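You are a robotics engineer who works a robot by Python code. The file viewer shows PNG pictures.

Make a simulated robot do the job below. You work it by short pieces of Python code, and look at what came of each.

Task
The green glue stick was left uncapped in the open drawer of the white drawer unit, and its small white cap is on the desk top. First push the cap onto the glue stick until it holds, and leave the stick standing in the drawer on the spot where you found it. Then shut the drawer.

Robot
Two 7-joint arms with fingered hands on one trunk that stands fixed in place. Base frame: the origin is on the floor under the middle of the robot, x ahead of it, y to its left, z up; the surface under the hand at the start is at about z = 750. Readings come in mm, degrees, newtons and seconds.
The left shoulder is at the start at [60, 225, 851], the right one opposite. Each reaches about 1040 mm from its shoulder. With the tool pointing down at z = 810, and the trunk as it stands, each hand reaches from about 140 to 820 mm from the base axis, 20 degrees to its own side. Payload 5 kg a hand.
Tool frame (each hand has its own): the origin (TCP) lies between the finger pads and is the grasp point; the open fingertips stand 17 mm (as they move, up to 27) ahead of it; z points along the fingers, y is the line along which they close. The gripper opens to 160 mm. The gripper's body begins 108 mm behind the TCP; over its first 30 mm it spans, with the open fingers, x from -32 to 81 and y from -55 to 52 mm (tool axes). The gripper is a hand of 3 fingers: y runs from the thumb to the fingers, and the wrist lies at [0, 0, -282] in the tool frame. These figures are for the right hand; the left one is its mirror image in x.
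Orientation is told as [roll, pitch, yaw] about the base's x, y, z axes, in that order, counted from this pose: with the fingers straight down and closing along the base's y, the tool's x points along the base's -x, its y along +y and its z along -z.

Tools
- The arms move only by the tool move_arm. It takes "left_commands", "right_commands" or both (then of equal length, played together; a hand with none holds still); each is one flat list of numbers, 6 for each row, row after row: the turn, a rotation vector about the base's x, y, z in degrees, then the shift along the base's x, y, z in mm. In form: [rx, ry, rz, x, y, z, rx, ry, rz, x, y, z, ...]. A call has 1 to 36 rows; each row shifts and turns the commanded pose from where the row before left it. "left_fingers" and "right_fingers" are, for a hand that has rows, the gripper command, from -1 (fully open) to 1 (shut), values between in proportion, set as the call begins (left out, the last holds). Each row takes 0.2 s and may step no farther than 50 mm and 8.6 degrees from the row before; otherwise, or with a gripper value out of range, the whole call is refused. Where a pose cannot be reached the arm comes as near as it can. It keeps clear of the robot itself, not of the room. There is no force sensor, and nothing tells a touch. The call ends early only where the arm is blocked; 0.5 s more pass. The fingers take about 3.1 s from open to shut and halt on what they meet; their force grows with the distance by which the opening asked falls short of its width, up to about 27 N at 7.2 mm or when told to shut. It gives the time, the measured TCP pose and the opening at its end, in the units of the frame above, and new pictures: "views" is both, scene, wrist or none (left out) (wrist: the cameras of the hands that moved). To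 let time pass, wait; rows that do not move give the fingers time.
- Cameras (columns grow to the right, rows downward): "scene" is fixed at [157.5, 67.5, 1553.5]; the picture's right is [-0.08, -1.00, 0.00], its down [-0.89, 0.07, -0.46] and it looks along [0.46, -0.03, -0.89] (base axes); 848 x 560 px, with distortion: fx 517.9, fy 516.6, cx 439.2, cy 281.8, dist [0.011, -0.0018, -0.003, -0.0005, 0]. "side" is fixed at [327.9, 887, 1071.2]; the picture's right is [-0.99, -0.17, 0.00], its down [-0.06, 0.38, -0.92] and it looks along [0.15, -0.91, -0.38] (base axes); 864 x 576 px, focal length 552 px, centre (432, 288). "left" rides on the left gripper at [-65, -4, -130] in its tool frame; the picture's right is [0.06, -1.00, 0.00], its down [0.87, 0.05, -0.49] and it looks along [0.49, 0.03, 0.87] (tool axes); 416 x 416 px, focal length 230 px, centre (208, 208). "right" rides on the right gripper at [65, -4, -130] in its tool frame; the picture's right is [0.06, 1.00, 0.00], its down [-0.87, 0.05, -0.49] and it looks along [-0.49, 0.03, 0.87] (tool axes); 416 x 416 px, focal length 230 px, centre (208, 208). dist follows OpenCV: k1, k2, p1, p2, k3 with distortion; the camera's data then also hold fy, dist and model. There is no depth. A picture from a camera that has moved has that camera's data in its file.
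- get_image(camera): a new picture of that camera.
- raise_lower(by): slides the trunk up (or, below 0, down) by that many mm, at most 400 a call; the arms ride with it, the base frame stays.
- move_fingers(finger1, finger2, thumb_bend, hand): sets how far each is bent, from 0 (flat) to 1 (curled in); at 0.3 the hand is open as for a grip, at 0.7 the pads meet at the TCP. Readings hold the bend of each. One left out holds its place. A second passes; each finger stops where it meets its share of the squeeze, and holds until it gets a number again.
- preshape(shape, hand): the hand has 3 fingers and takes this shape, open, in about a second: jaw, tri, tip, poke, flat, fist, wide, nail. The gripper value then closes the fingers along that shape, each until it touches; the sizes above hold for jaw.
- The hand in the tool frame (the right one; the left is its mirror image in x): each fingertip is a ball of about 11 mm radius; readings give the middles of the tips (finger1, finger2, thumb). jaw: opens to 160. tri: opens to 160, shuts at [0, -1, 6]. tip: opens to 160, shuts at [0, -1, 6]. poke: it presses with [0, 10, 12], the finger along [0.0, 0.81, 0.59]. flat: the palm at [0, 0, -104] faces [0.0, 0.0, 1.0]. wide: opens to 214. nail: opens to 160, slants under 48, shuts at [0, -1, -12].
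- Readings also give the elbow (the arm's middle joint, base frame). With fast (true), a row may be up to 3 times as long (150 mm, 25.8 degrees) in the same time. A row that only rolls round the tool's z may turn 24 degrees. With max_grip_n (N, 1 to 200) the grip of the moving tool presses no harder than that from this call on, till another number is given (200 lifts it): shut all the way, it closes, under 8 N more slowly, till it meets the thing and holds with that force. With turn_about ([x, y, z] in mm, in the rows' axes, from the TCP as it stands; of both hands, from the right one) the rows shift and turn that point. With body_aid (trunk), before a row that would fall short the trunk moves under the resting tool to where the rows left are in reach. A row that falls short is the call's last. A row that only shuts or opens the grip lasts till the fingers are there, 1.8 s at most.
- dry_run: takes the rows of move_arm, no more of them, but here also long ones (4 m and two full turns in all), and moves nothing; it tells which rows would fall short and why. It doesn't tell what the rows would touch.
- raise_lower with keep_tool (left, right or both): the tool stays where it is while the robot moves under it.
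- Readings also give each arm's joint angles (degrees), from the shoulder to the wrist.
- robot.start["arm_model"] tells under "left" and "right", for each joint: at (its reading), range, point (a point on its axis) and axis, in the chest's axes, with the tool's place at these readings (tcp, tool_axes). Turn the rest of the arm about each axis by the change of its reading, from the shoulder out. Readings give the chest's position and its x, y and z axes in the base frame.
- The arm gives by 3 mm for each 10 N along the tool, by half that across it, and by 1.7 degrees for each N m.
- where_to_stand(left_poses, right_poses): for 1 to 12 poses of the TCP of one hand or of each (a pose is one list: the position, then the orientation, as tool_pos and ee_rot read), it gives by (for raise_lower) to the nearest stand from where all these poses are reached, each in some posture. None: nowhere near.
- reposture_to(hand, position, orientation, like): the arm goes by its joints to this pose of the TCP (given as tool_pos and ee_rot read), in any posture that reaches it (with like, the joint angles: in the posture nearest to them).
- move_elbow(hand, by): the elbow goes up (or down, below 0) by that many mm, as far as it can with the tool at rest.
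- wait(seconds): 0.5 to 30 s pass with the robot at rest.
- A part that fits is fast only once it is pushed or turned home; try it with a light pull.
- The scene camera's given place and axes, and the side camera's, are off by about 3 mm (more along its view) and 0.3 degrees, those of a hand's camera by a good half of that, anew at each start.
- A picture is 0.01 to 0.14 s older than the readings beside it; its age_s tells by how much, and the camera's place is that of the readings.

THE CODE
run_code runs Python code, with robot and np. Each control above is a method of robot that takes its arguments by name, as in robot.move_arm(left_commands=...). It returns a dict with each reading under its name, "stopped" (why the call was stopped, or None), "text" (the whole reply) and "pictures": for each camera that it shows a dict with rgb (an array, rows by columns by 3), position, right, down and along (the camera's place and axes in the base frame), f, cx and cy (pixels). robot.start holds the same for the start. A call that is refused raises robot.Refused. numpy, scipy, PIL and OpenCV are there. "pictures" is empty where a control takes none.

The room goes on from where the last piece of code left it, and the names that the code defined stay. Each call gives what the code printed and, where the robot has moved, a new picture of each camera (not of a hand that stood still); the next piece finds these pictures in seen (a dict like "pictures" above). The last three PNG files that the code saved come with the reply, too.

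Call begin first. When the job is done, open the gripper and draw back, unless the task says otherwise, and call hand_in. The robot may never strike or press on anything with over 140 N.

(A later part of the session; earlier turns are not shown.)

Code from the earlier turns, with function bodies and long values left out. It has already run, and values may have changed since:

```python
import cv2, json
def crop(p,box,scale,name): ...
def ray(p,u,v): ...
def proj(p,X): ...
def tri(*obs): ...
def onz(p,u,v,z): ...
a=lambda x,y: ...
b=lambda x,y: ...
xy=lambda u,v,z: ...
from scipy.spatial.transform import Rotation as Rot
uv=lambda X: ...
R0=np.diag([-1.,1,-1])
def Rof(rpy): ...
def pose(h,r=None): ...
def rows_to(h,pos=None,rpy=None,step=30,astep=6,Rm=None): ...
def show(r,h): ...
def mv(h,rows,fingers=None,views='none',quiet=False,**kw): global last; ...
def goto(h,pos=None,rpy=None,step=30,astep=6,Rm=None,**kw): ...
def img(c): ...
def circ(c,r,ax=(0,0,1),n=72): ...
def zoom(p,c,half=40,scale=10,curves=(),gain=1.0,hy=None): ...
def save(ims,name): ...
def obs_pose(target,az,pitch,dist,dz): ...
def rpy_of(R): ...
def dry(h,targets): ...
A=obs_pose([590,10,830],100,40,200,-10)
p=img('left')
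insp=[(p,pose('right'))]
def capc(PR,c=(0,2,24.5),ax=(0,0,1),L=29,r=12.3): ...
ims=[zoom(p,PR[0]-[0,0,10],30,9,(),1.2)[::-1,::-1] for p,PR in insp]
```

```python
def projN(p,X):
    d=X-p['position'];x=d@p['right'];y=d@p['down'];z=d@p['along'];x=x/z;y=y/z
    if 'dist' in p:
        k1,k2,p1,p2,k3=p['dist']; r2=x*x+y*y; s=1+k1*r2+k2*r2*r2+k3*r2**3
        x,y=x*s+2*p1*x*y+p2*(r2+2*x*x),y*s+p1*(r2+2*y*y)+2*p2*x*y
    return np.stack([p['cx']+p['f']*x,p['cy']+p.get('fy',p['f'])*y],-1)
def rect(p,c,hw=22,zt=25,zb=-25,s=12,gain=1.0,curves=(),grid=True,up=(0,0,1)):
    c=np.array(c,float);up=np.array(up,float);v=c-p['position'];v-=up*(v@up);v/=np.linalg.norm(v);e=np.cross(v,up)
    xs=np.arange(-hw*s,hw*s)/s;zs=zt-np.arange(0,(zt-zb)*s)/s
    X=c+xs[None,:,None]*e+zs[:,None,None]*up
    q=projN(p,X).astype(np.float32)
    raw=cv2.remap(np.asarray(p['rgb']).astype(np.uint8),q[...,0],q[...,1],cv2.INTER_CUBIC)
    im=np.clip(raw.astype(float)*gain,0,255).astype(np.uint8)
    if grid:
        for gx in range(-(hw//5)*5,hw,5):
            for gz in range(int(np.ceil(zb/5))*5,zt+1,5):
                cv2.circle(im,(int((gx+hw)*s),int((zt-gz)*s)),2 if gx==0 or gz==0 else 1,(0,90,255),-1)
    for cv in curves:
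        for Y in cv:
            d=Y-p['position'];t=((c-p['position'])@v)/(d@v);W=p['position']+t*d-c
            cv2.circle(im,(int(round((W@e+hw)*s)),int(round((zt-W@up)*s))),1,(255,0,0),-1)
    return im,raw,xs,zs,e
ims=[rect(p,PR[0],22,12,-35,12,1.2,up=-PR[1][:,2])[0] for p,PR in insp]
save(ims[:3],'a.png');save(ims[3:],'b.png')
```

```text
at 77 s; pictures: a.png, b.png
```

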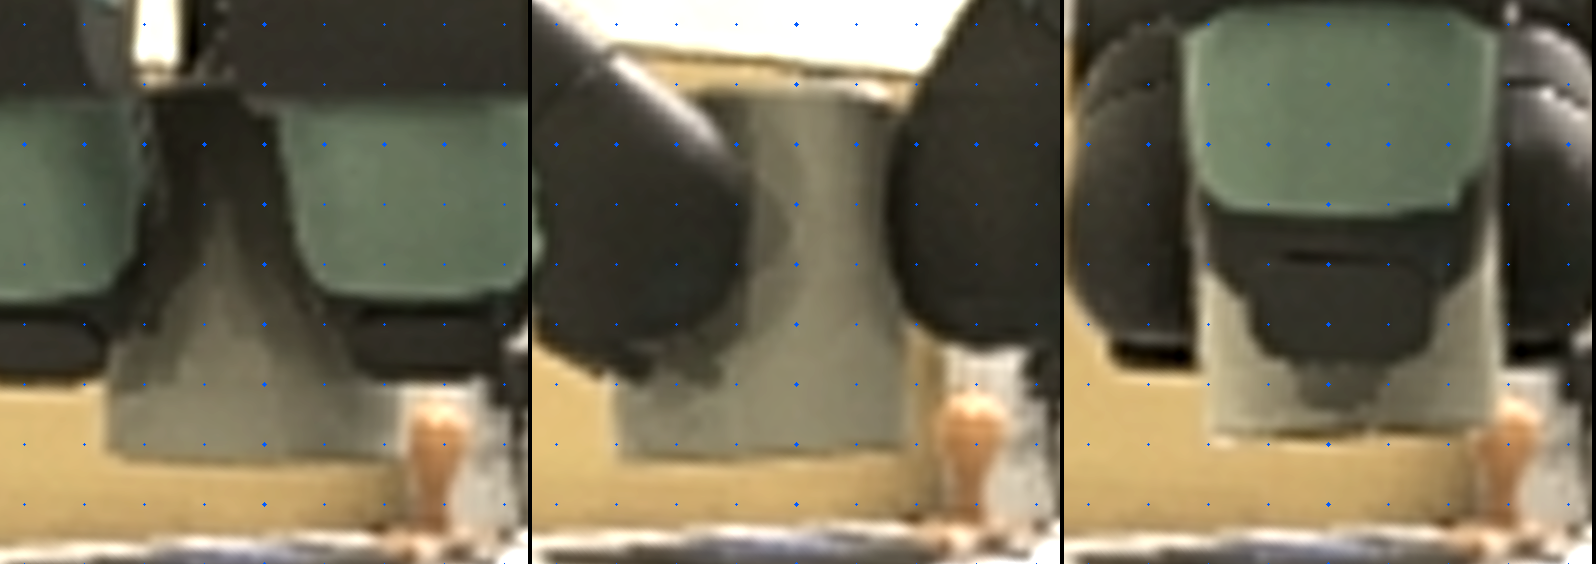

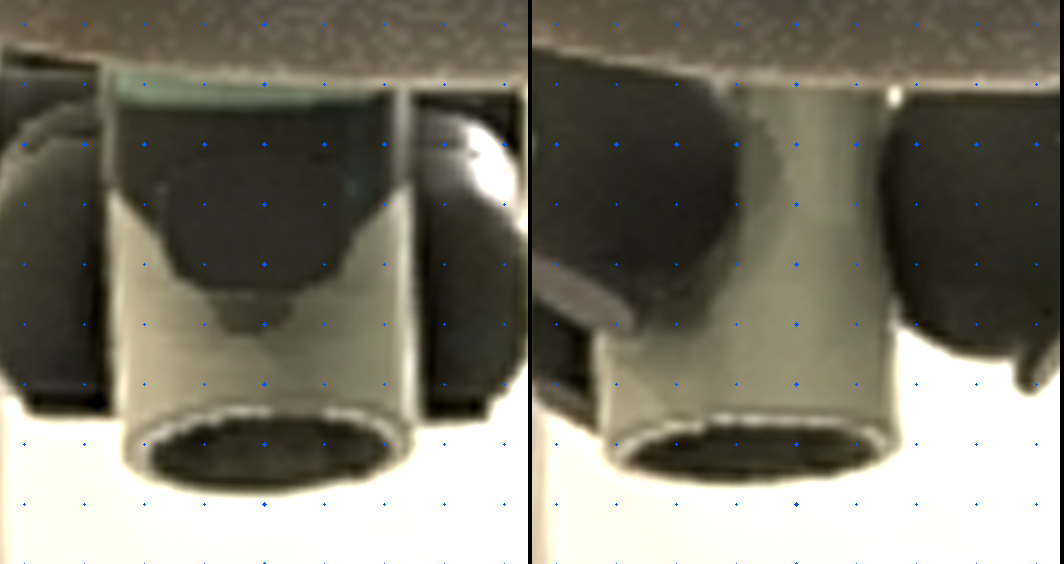

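```python
B=obs_pose([662,31,390],100,52,215,65)
print(B[0],rpy_of(B[1]))
print(dry('left',[([590,170,700],B[1]),(B[0]+[0,10,120],B[1]),B]))
goto('left',[590,170,720],Rm=B[1],step=25)
goto('left',B[0]+[0,10,110],Rm=B[1],step=25)
```

```text
[643.52 112.78 392.58] [  0.  38. 100.]
every row is in reach
left fingertips at the last pose, as now bent (base frame): [[554.0, 106.0, 377.0], [558.0, 83.0, 396.0], [735.0, 127.0, 388.0]]
t 78.7 stop None left [590.9, 170.2, 719.2] [0.0, 38.0, 100.0] w 159.7 elbow [292.7, 299.6, 1172.5] J [-14.4, 31.0, -31.0, 105.3, 26.3, 63.1, 130.9] chest 850.0
t 81.1 stop None left [644.2, 124.7, 502.5] [0.0, 38.0, 100.0] w 159.7 elbow [423.7, 276.9, 1025.4] J [-3.5, 58.3, -21.2, 94.1, 46.9, 49.8, 118.0] chest 850.0
at 81 s; pictures: scene, left, side
```

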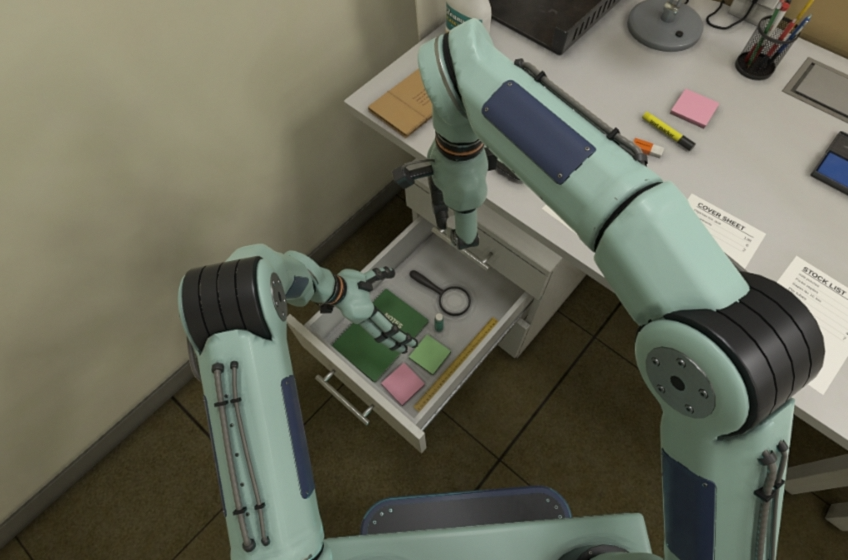

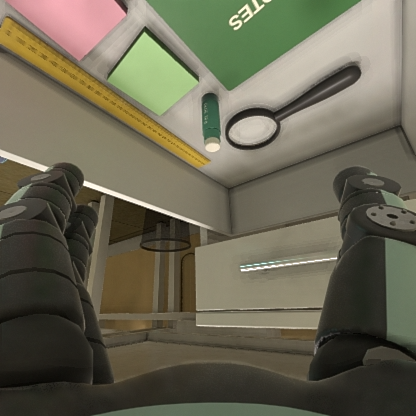

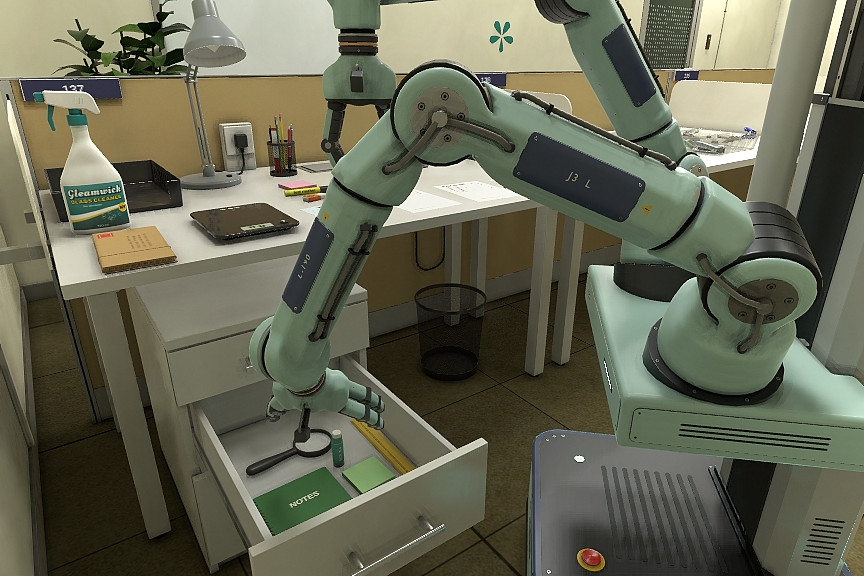

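```python
stv=[seen['left']]
goto('left',B[0],Rm=B[1],step=15)
last=robot.wait(seconds=0.5)
stv.append(img('left'))
capax=np.array([-0.026,-0.044,1]);capax/=np.linalg.norm(capax)
capc_t=np.array([-1.1,3.8,25.5])
def Rcap(yaw):
    R=Rof([0,0,yaw]);d=R@capax;w=np.cross(d,[0,0,-1.])
    return Rot.from_rotvec(w/np.linalg.norm(w)*np.arcsin(np.linalg.norm(w))).as_matrix()@R
RC=Rcap(-170);print(rpy_of(RC))
print(dry('right',[([620,10,850],RC),([662,31,520],RC),([662,31,390],RC)]))
save([rect(p,[662,31,390],30,15,-85,8,1.2)[0] for p in stv],'a.png')
```

```text
t 83.1 stop None left [643.9, 112.9, 392.1] [0.0, 38.0, 100.0] w 159.7 elbow [452.5, 282.0, 931.4] J [2.0, 71.2, -17.4, 86.4, 53.3, 44.9, 112.2] chest 850.0
[   2.52    1.49 -169.97]
every row is in reach
right fingertips at the last pose, as now bent (base frame): [[680.0, 20.0, 386.0], [651.0, 12.0, 385.0], [660.0, 48.0, 386.0]]
at 84 s; pictures: scene, left, side, a.png
```

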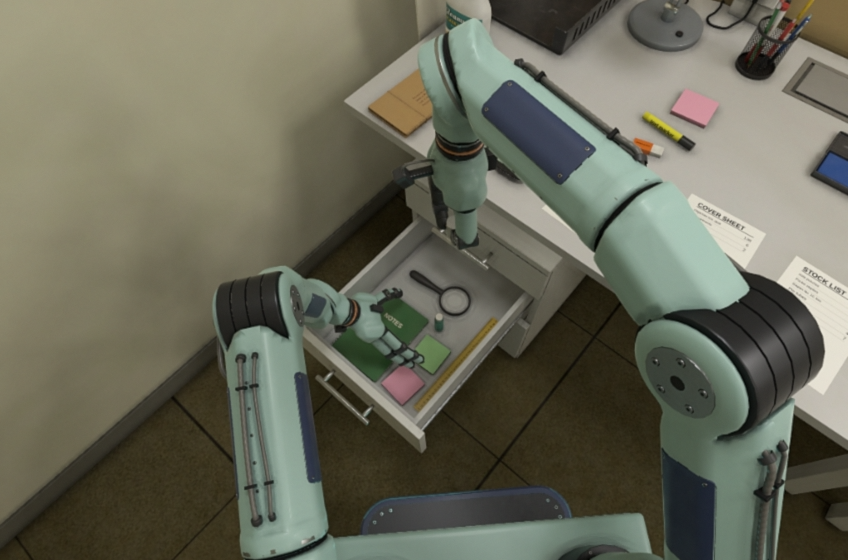

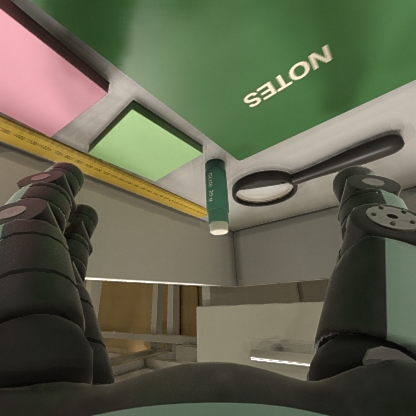

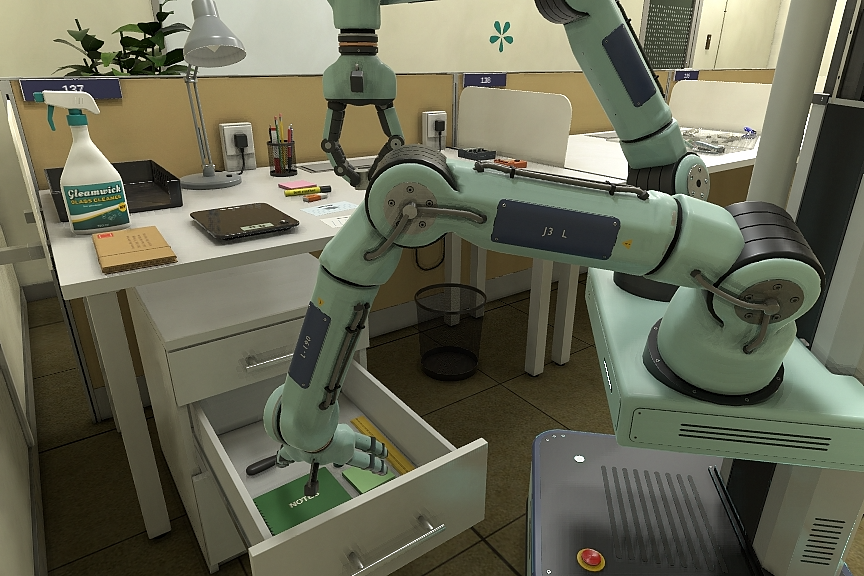

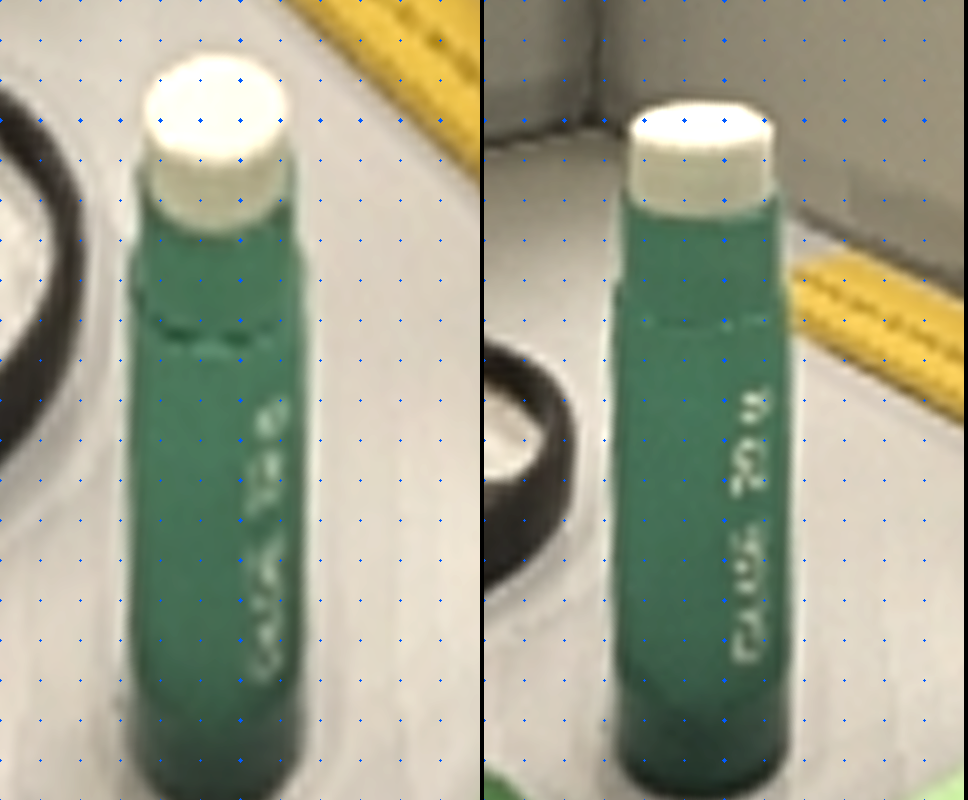

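```python
print(tri((stv[0],*proj(stv[0],[662,31,390]+rect(stv[0],[662,31,390])[4]*(217-240)/8+np.array([0,0,(120-107)/8]))),(stv[1],*proj(stv[1],[662,31,390]+rect(stv[1],[662,31,390])[4]*(702-484-240)/8+np.array([0,0,(120-124)/8])))))
goto('right',[610,20,850],Rm=RC,step=20,astep=8)
goto('right',[640,35,620],Rm=RC,step=20,astep=8)
```

```text
(array([665.6,  26.9, 388.1]), [0.0, 0.0])
t 86.4 stop None right [610.7, 20.6, 850.2] [2.7, 1.2, -170.0] w 13.0 elbow [273.0, -88.2, 1165.3] J [-53.0, 47.3, -39.9, 70.3, -20.6, 92.3, 71.9] chest 850.0
t 89.2 stop None right [639.1, 34.7, 619.6] [2.3, 1.6, -169.9] w 13.0 elbow [337.1, -44.8, 1083.2] J [-45.0, 62.5, -34.0, 79.1, -4.8, 60.7, 81.0] chest 850.1
at 89 s; pictures: scene, right, side
```

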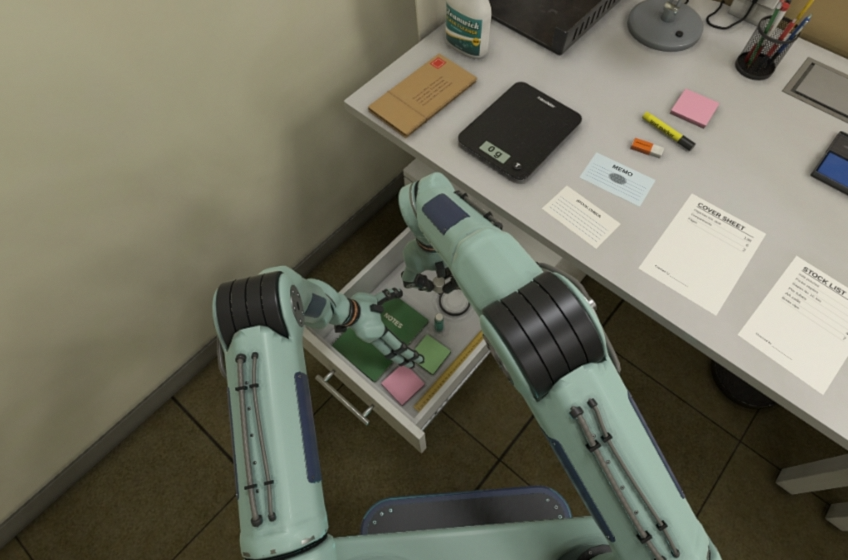

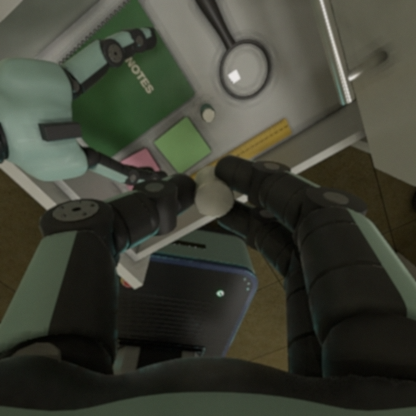

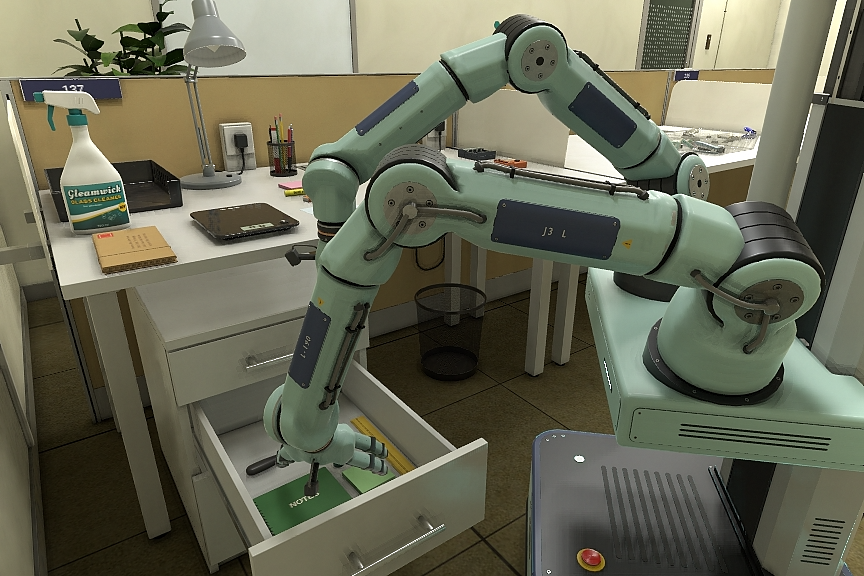

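```python
ST=np.array([665.6,27.5,388.])
rv=[seen['right']]
def tcp_for(rim,R=RC): return np.array(rim,float)-R@capc_t
goto('right',tcp_for(ST+[0,0,65]),Rm=RC,step=15)
last=robot.wait(seconds=0.5);show(last,'right')
pr=img('right');pl=img('left');rv.append(pr)
stc=lambda T:[circ(T,9),circ(T-[0,0,21.5],11),circ(T-[0,0,77],11)]
cc=capc(pose('right'),capc_t,capax,30)
save([zoom(pr,[211,172],35,8,stc(ST)+cc,1.5,hy=55),rect(pl,ST,30,100,-30,7,1.2,stc(ST)+cc)[0]],'a.png')
```

```text
t 91.6 stop None right [665.8, 33.5, 478.5] [2.3, 1.6, -169.9] w 13.0 elbow [389.1, -31.6, 983.5] J [-37.2, 76.9, -30.8, 71.3, 0.3, 50.9, 82.6] chest 850.0
t 92.1 stop None right [665.1, 32.3, 477.8] [2.3, 1.6, -169.9] w 13.0 elbow [390.9, -32.5, 983.3] J [-37.2, 76.8, -30.8, 71.5, 0.4, 50.7, 82.6] chest 850.0
origin 176 117 scale 8
at 92 s; pictures: scene, right, side, a.png
```

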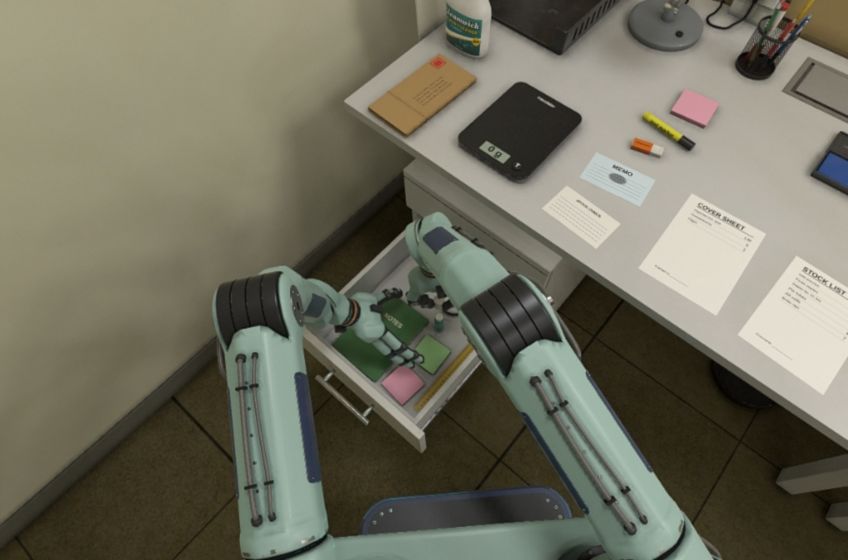

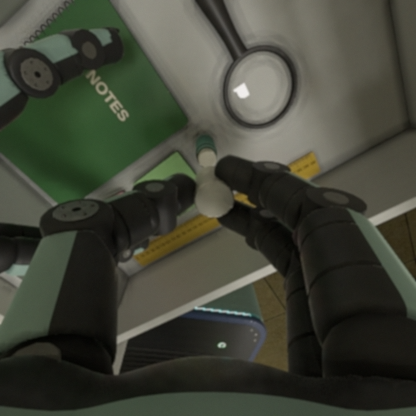

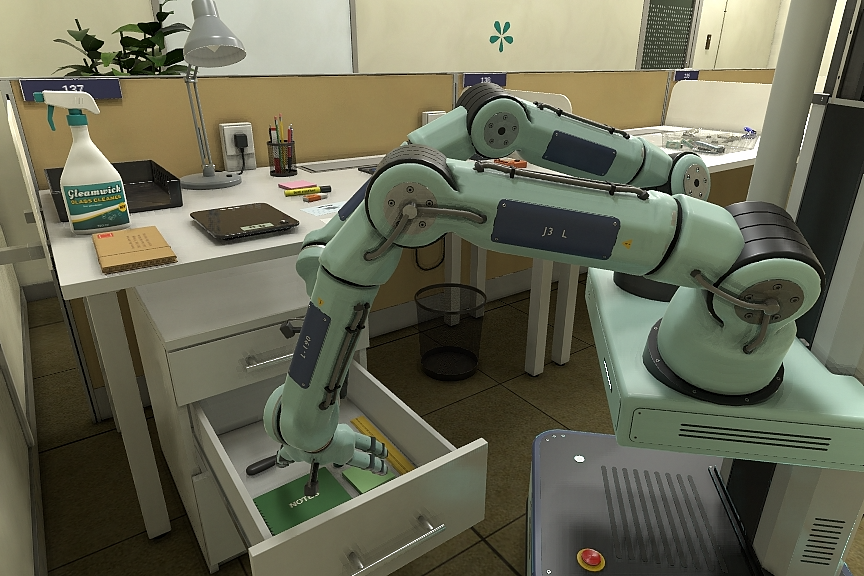

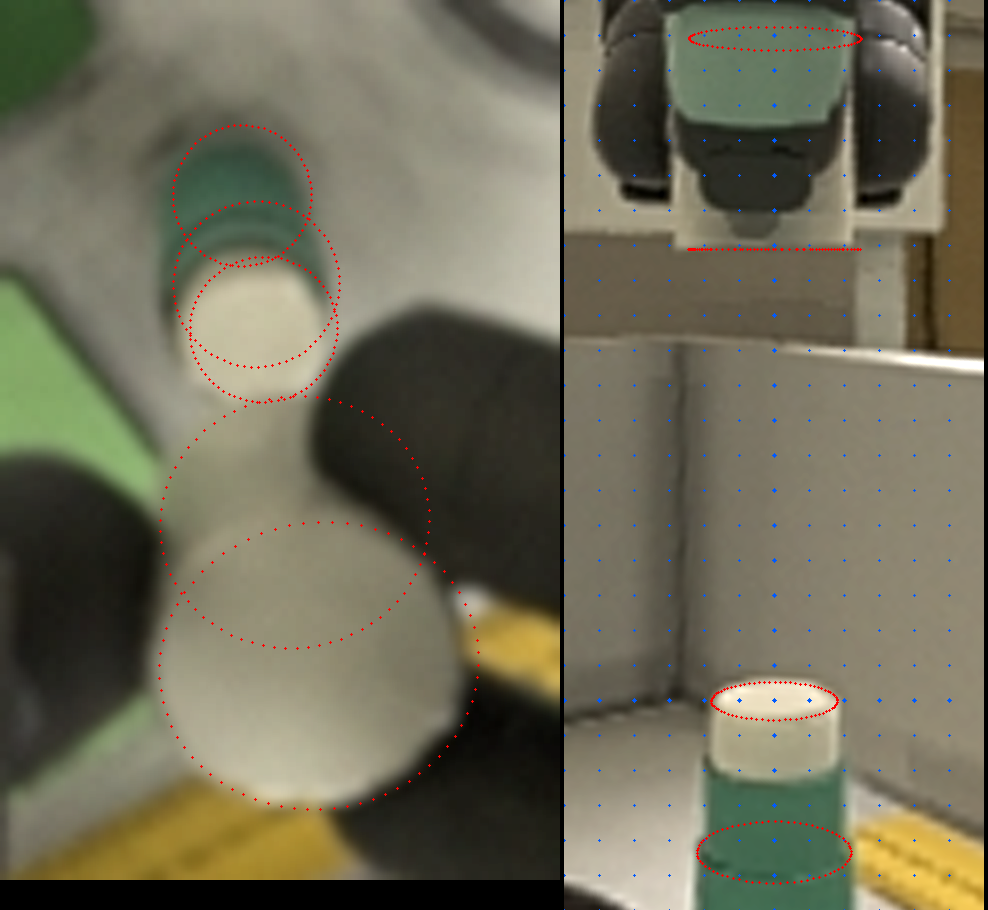

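```python
from scipy.ndimage import map_coordinates,gaussian_filter1d
from scipy.optimize import least_squares
def fitcirc(p,c,r,ax,angs=None,w=2.5,it=3,sign=-1,fixr=False):
    g=np.asarray(p['rgb']).astype(float).mean(2);c=np.array(c,float)
    for _ in range(it):
        U=circ([0,0,0],1,ax,72);pts=[]
        qc=proj(p,c)
        for u_ in U:
            q=proj(p,c+r*u_);an=np.degrees(np.arctan2(*(q-qc)[::-1]))%360
            if angs and not any(a0<=an<=a1 for a0,a1 in angs):continue
            s=np.linspace(-w,w,51);Q=projN(p,c+(r+s)[:,None]*u_)
            v=map_coordinates(g,[Q[:,1],Q[:,0]],order=3);d=sign*gaussian_filter1d(v,3,order=1,mode='nearest')
            k=d.argmax()
            if 3<k<47:pts.append(c+(r+s[k])*u_)
        pts=np.array(pts);e1,e2=U[0],U[18]
        f=lambda x:np.linalg.norm(pts-(c+x[0]*e1+x[1]*e2),axis=1)-(r if fixr else x[2])
        x=least_squares(f,[0,0,r],loss='soft_l1',f_scale=0.15).x;res=f(x)
        c=c+x[0]*e1+x[1]*e2;r=r if fixr else x[2]
    return c,r,np.std(res),len(pts)
P,R=pose('right')
ct=P+R@(capc_t-30*capax)
print('cap top model',ct,fitcirc(pr,ct,12,R@capax,angs=[(0,200),(340,360)]))
print('glue top',fitcirc(pr,ST,9,(0,0,1),angs=[(150,360)]))
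def edges(p,c,z0,z1,r,w=3):
    im,raw,xs,zs,e=rect(p,c,20,z1,z0,10,grid=False)
    prof=raw.astype(float).mean(0);d=np.linalg.norm(gaussian_filter1d(prof,3,axis=0,order=1),axis=1)
    out=[]
    for s in(-1,1):
        m=np.abs(xs-s*r)<w;out.append(xs[m][d[m].argmax()])
    return np.round([out[0],out[1],np.mean(out),out[1]-out[0]],2)
for z0,z1,r in[(-19,-13,10),(-35,-25,11),(-70,-60,11)]:print('stick',z0,edges(pl,ST,z0,z1,r))
for z0,z1,r in[(66,70,12),(73,78,12),(78,83,12)]:print('cap',z0,edges(pl,ST,z0,z1,r))
mv('right',[[0,0,0,-1.5/5,-0.3/5,-10]]*5+[[0,0,0,0,0,-2]]*2+[[0]*6]*3)
pr2=img('right');pl=img('left')
cc=capc(pose('right'),capc_t,capax,30)
save([zoom(pr2,[211,177],35,8,stc(ST)+cc,1.5,hy=50),rect(pl,ST,25,40,-30,11,1.2)[0]],'a.png')
```

```text
cap top model [665.52  27.36 482.45] (array([665.36,  28.26, 482.46]), np.float64(11.923342434746747), np.float64(0.35698896967538984), 44)
glue top (array([666.35,  29.74, 388.  ]), np.float64(8.395348429192024), np.float64(0.16495791182844818), 42)
stick -19 [-9.9 10.1  0.1 20. ]
stick -35 [-11.3  11.5   0.1  22.8]
stick -70 [-11.2   11.7    0.25  22.9 ]
cap 66 [-14.3  11.3  -1.5  25.6]
cap 73 [-14.6  11.4  -1.6  26. ]
cap 78 [-14.9   11.2   -1.85  26.1 ]
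t 94.1 stop None right [665.1, 31.8, 424.3] [2.3, 1.6, -169.9] w 13.0 elbow [401.9, -33.0, 944.8] J [-35.0, 82.1, -29.9, 68.9, 2.1, 47.0, 83.7] chest 850.0
origin 176 127 scale 8
at 94 s; pictures: scene, right, side, a.png
```

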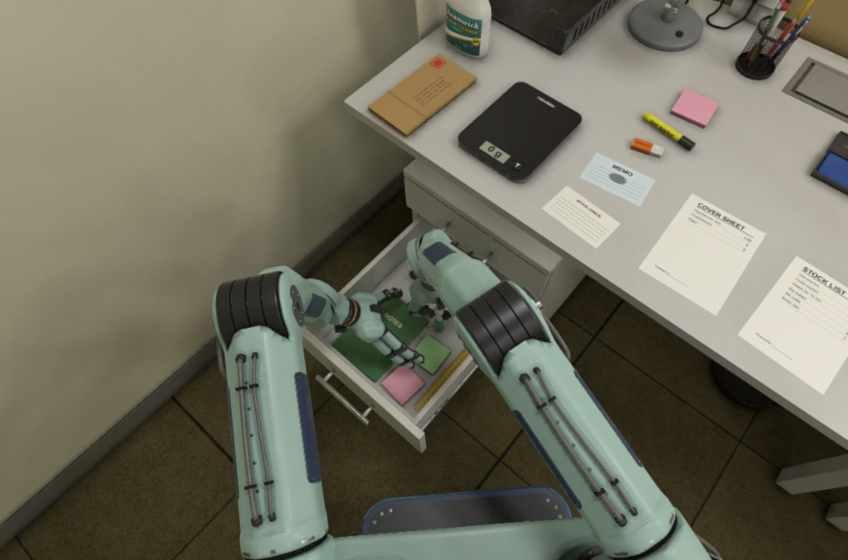

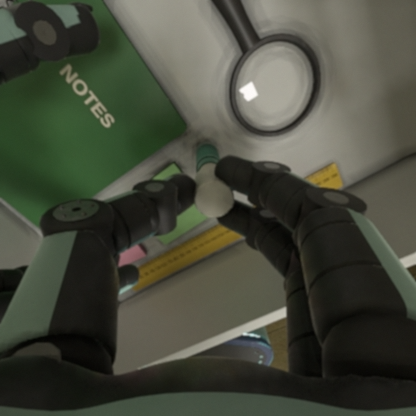

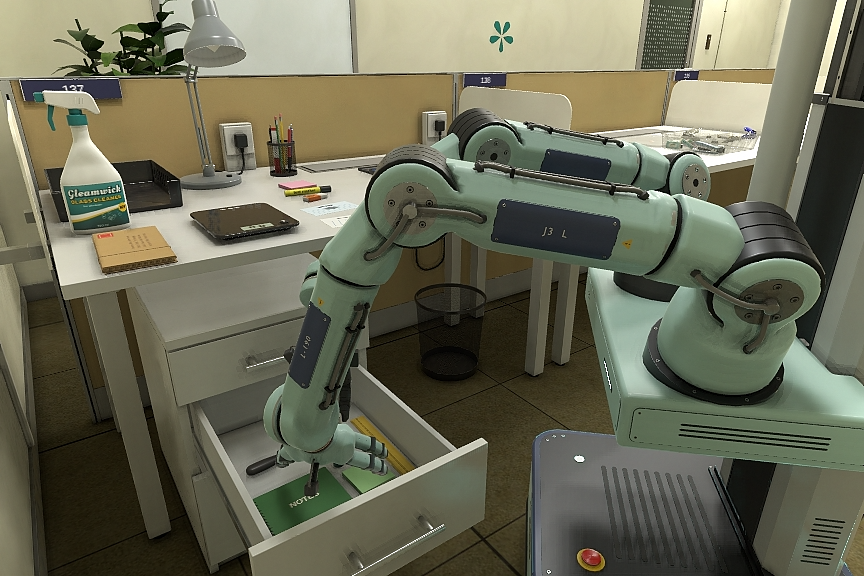

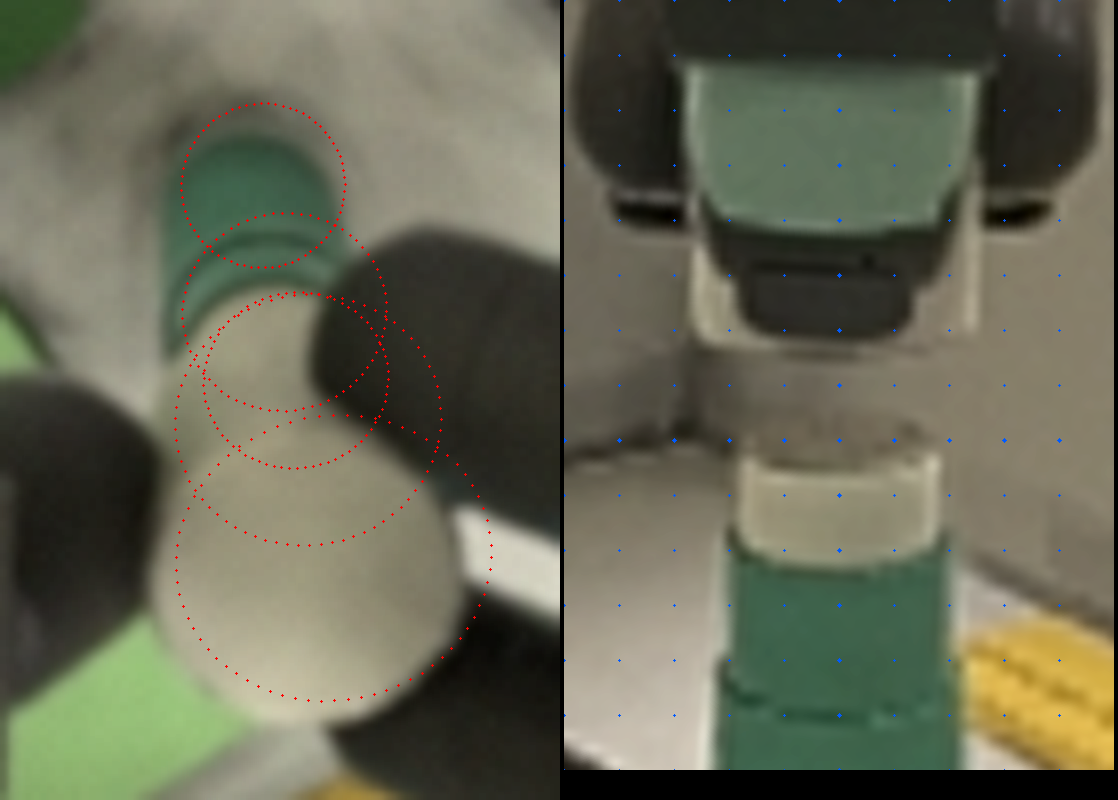

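```python
def rcheck(p,tcpz,plot=True):
    P,R=pose('right')
    ct=P+R@(capc_t-30*capax)
    c,r,s,n=fitcirc(p,ct+[0,1,0],12,(0,0,1),angs=[(0,195)],w=3)
    rim=c-[0,0,30]
    c2,r2,s2,n2=fitcirc(p,rim,12.1,(0,0,1),angs=[(200,275)],fixr=True,w=2)
    im,raw,xs,zs,e=rect(p,rim,20,10,-110,10,grid=False)
    print('top',c,round(r,2),round(s,2),'rim arc',c2,round(s2,2),'e',e)
    return c,c2,rim,e
c,c2,rim,e=rcheck(pr2,0)
# top-down rectification at the height of the stick's shoulder
def topdown(p,c,hw=25,s=12,gain=1.5):
    c=np.array(c,float);v=c-p['position'];v[2]=0;v/=np.linalg.norm(v);e=np.cross(v,[0,0,1.])
    xs=np.arange(-hw*s,hw*s)/s
    X=c+xs[None,:,None]*e-xs[:,None,None]*v
    q=projN(p,X).astype(np.float32)
    raw=cv2.remap(np.asarray(p['rgb']).astype(np.uint8),q[...,0],q[...,1],cv2.INTER_CUBIC)
    im=np.clip(raw.astype(float)*gain,0,255).astype(np.uint8)
    for gx in range(-hw,hw,5):
        for gz in range(-hw,hw,5): cv2.circle(im,(int((gx+hw)*s),int((gz+hw)*s)),2 if gx==0 or gz==0 else 1,(0,90,255),-1)
    return im
for z0,z1 in [(-50,-40),(-65,-55),(-80,-70),(-90,-80)]:print(z0,edges(pr2,rim,z0,z1,11))
for z0,z1,r in[(-19,-13,10),(-35,-25,11),(10,14,12.3),(14,20,12.3)]:print('left',z0,edges(pl,ST,z0,z1,r))
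cur=[circ(c,12.1),circ(rim,12.1),circ([rim[0],rim[1],388-21.5],11),circ([rim[0],rim[1],388-8.5],10),circ([rim[0],rim[1],388-77],11)]
save([zoom(pr2,[211,177],35,9,cur,1.6,hy=50),rect(pr2,rim,25,60,-130,5,1.6)[0]],'a.png')
```

```text
top [663.14  28.22 428.95] 12.32 0.6 rim arc [666.3   28.29 398.95] 0.29 e [-0.37  0.93  0.  ]
-50 [-8.1 12.3  2.1 20.4]
-65 [-10.7  12.3   0.8  23. ]
-80 [-10.8  12.4   0.8  23.2]
-90 [-11.1  12.5   0.7  23.6]
left -19 [-10.    10.1    0.05  20.1 ]
left -35 [-11.4  11.4   0.   22.8]
left 10 [-9.4  12.7   1.65 22.1 ]
left 14 [-11.9   12.8    0.45  24.7 ]
origin 176 127 scale 9
at 94 s; pictures: a.png
```

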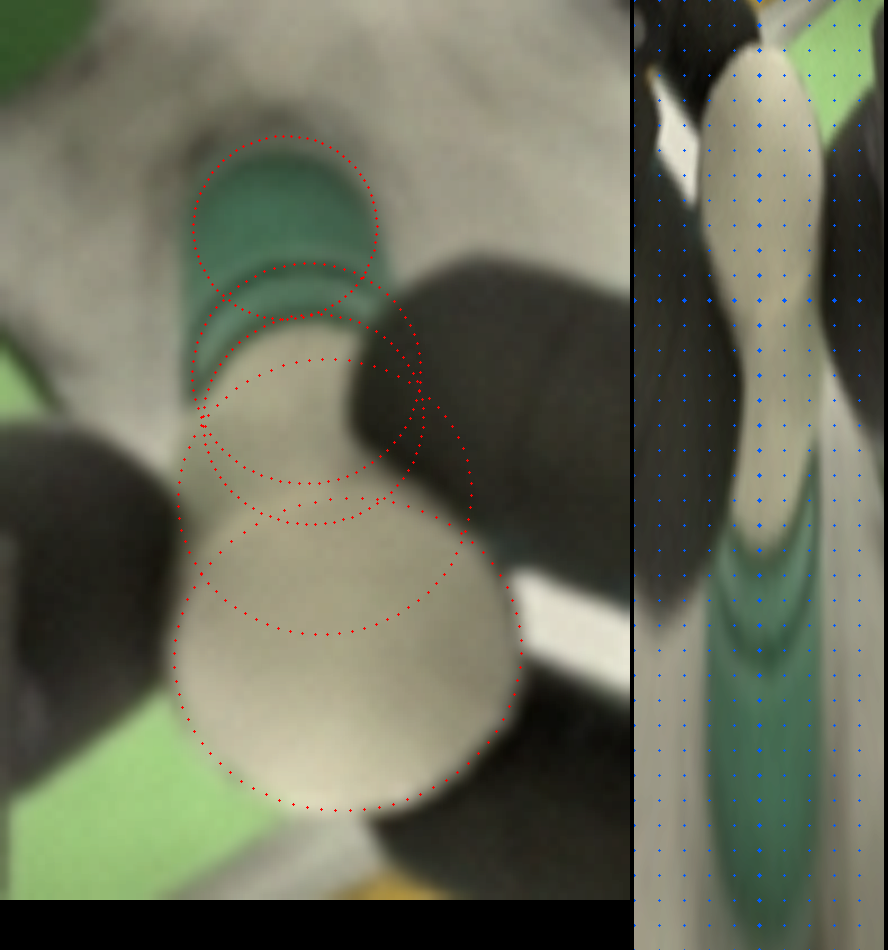

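```python
def look(name='a.png'):
    pr_=img('right');pl_=img('left')
    for z0,z1,r in[(-35,-25,11),(-70,-60,11)]:print('left stick',z0,edges(pl_,ST,z0,z1,r))
    return pr_,pl_
def lv(pl_): return rect(pl_,ST,22,30,-40,11,1.3)[0]
def rvw(pr_): return zoom(pr_,[211,177],32,8,(),1.6,hy=48)
mv('right',[[0,0,0,-0.05,0.03,-2]]*4+[[0]*6]*2)
r1,l1=look()
mv('right',[[0,0,0,0,0,-1.5]]*4+[[0]*6]*2)
r2,l2=look()
save([lv(l1),lv(l2),rvw(r2)],'a.png')
```

```text
t 95.4 stop None right [663.8, 32.8, 416.9] [2.3, 1.6, -169.9] w 13.0 elbow [401.6, -30.7, 939.3] J [-34.7, 83.0, -29.7, 68.4, 2.3, 46.6, 83.8] chest 850.0
left stick -35 [-11.4  11.4   0.   22.8]
left stick -70 [-11.2  11.6   0.2  22.8]
t 96.7 stop None right [663.8, 33.5, 410.6] [2.3, 1.6, -169.9] w 12.9 elbow [404.0, -31.6, 932.2] J [-34.5, 83.7, -29.7, 67.9, 2.5, 46.2, 84.0] chest 850.0
left stick -35 [-11.4  11.4   0.   22.8]
left stick -70 [-11.2  11.6   0.2  22.8]
origin 179 129 scale 8
at 97 s; pictures: scene, right, side, a.png
```

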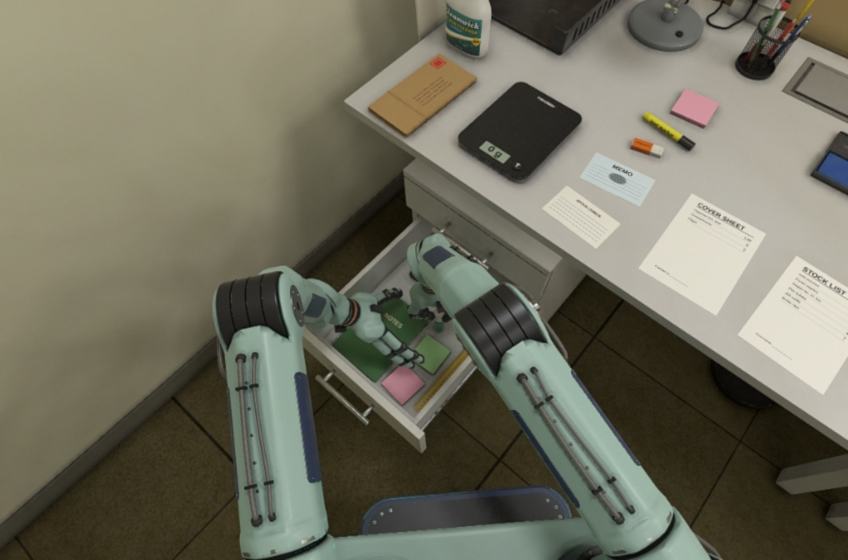

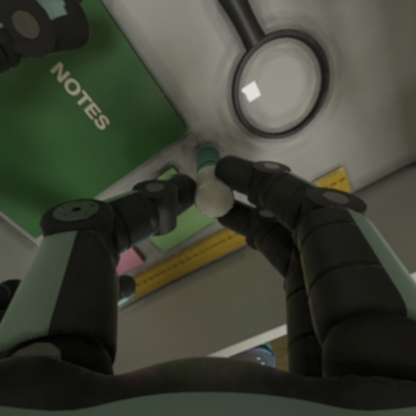

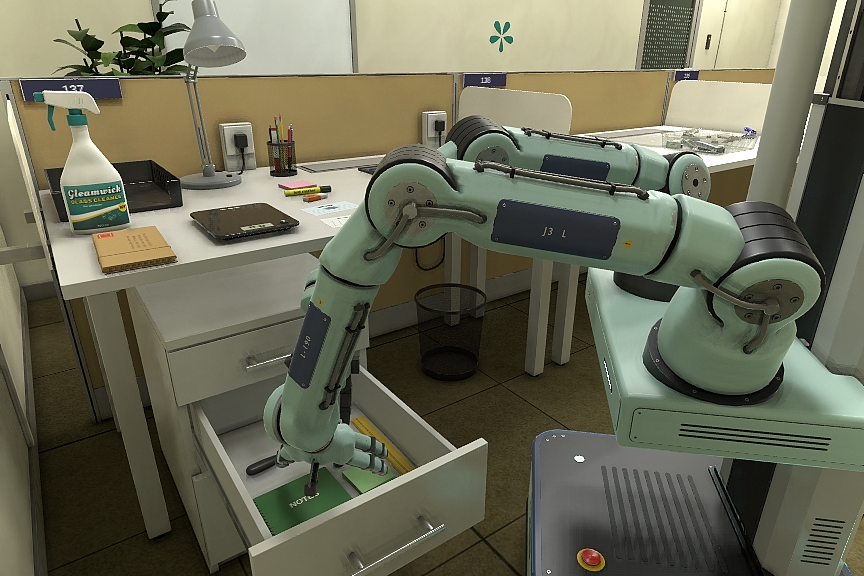

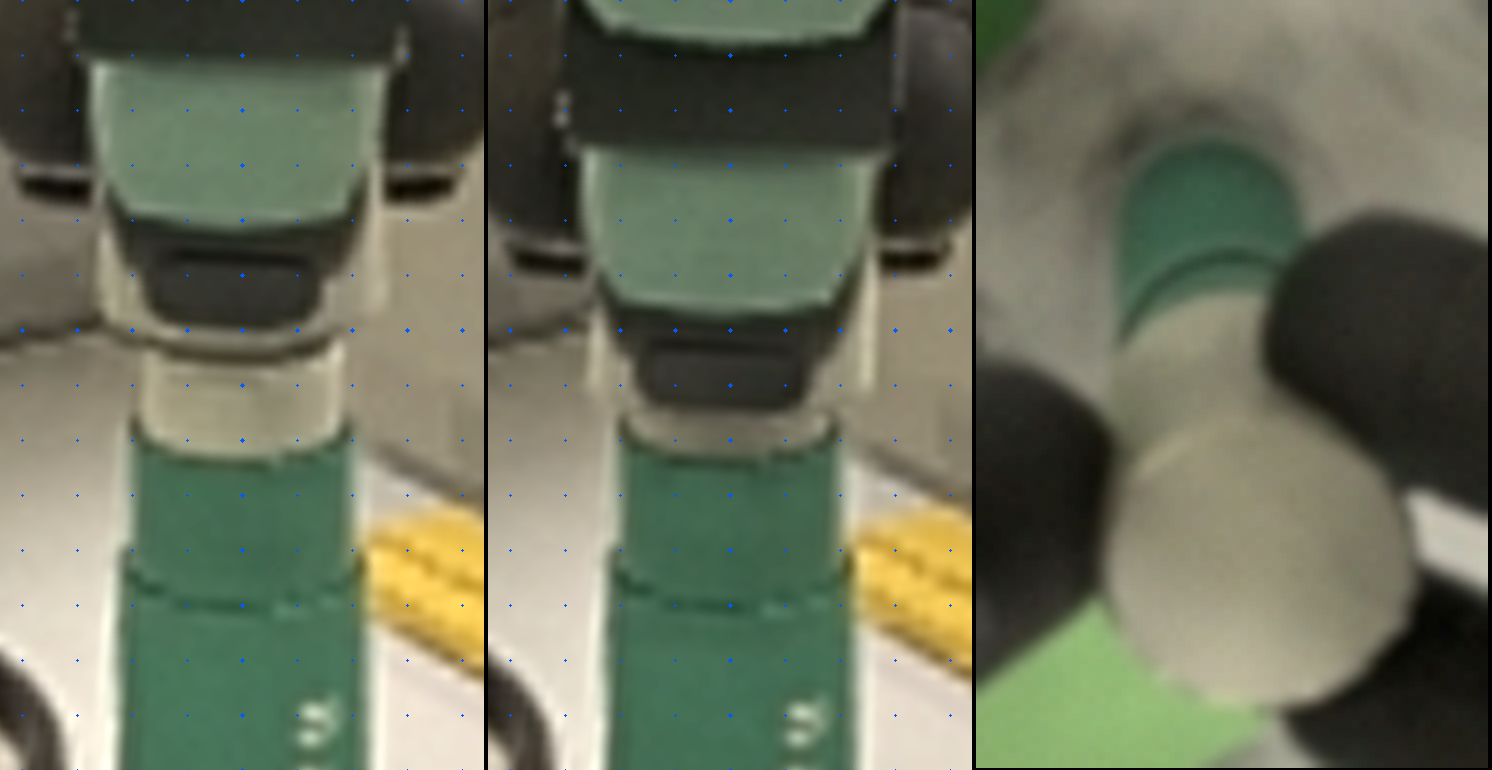

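```python
mv('right',[[0,0,0,0,0,-1]]*6+[[0]*6]*2)
r1,l1=look();print(last['right_fingertips'])
mv('right',[[0,0,0,0,0,-1]]*4+[[0]*6]*2)
r2,l2=look();print(last['right_fingertips'])
save([lv(l1),lv(l2),rvw(r2)],'a.png')
```

```text
t 98.4 stop None right [663.6, 33.0, 404.3] [2.3, 1.6, -169.9] w 12.9 elbow [403.8, -33.8, 930.4] J [-34.3, 84.2, -29.6, 67.6, 2.6, 45.9, 84.1] chest 850.0
left stick -35 [-11.4  11.4   0.   22.8]
left stick -70 [-11.1   11.6    0.25  22.7 ]
[[14.5, 13.4, 6.0], [-14.3, 17.1, 6.4], [0.0, -17.3, 4.1]]
t 99.7 stop None right [665.2, 32.5, 404.2] [2.4, 1.7, -169.9] w 13.0 elbow [405.3, -27.9, 929.3] J [-34.3, 84.5, -29.8, 67.3, 2.6, 45.8, 84.2] chest 850.1
left stick -35 [-12.3  10.5  -0.9  22.8]
left stick -70 [-11.7   11.    -0.35  22.7 ]
[[14.5, 13.4, 6.0], [-14.3, 17.1, 6.4], [0.0, -17.3, 4.1]]
origin 179 129 scale 8
at 100 s; pictures: scene, right, side, a.png
```

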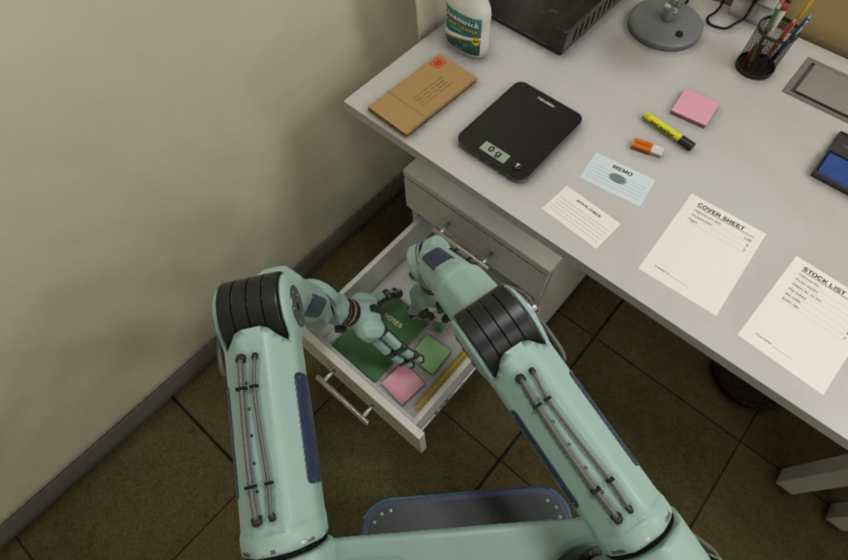

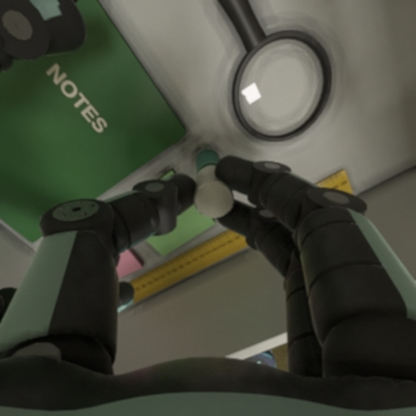

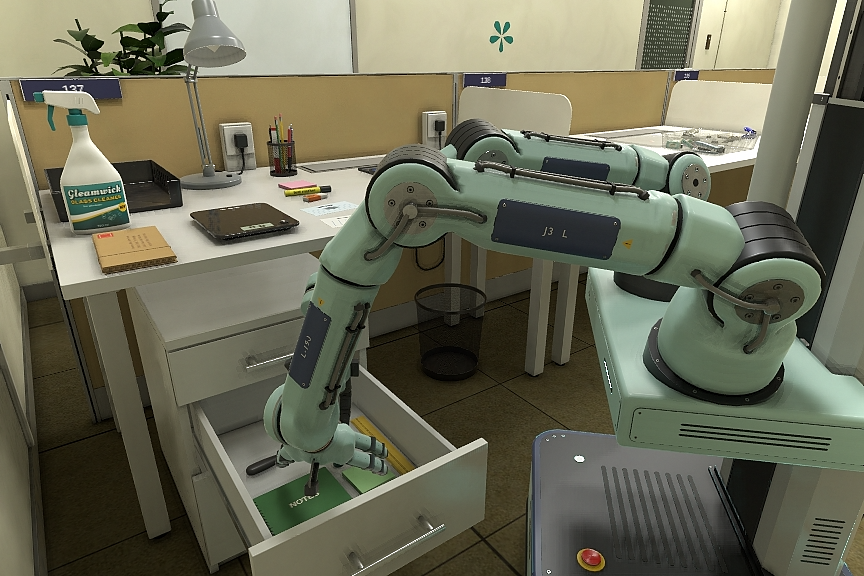

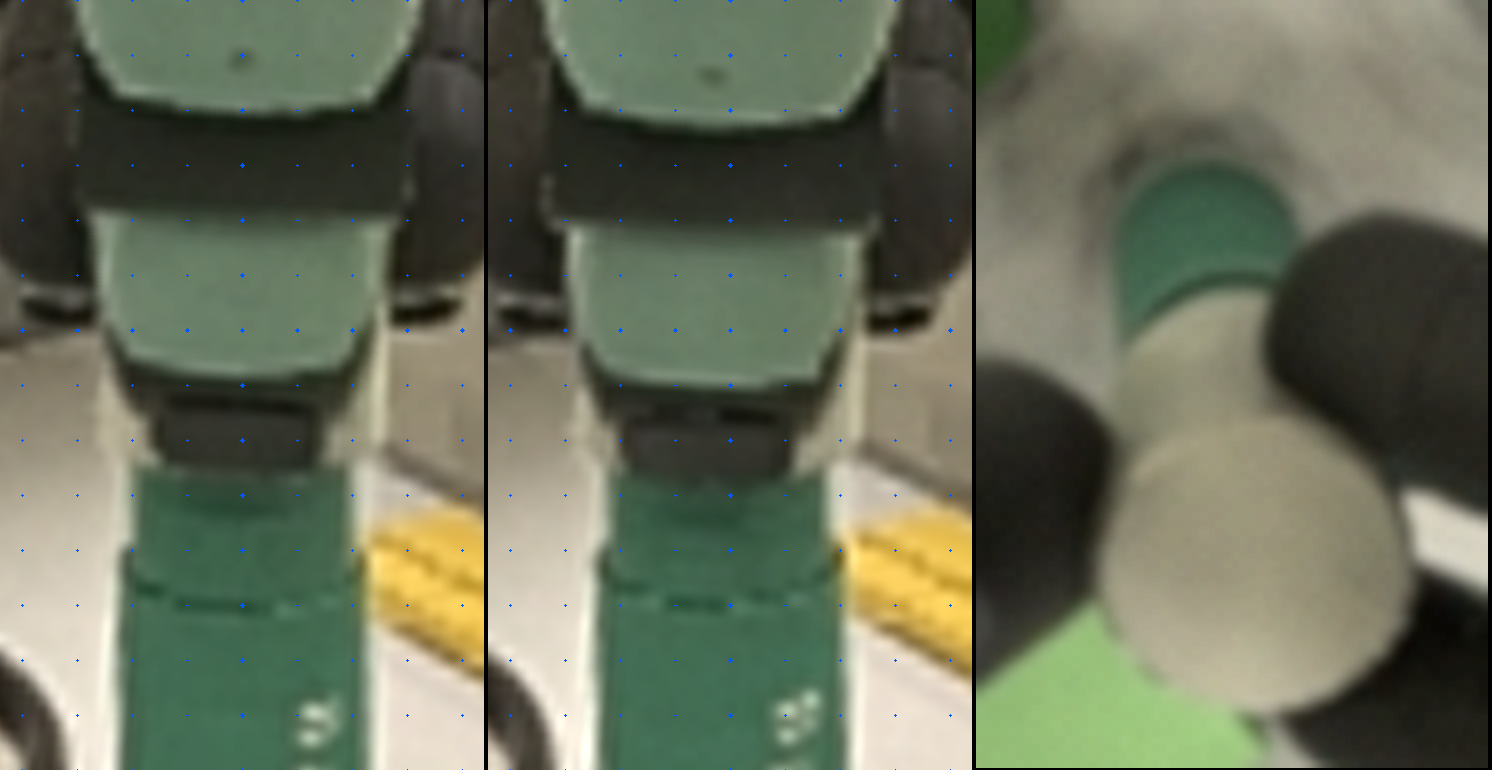

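```python
def rlat(p):
    c,r,s,n=fitcirc(p,np.array(p['position'])+Rcam(p)@topcam,12,(0,0,1),angs=[(0,40),(110,195)],w=2)
    rim=c-[0,0,30]
    print('top',c,round(r,2),round(s,2),[edges(p,rim,z0,z1,11)[2] for z0,z1 in [(-55,-45),(-70,-60),(-80,-70)]])
    return rect(p,rim,20,60,-110,5,1.6)[0]
Rcam=lambda p:np.c_[p['right'],p['down'],p['along']]
topcam=Rcam(pr).T@(np.array([665.36,28.26,482.46])-pr['position'])
save([rlat(p) for p in (pr2,r1,r2)]+[zoom(p,[211,177],32,8,(),1.6,hy=48) for p in (r1,r2)],'a.png')
```

```text
top [664.97  28.69 431.59] 12.08 0.41 [np.float64(1.95), np.float64(1.1), np.float64(0.95)]
top [665.1   29.21 410.05] 12.16 0.41 [np.float64(-0.75), np.float64(0.55), np.float64(0.2)]
top [665.2   28.79 409.05] 12.28 0.66 [np.float64(1.3), np.float64(0.15), np.float64(0.1)]
origin 179 129 scale 8
origin 179 129 scale 8
at 100 s; pictures: a.png
```

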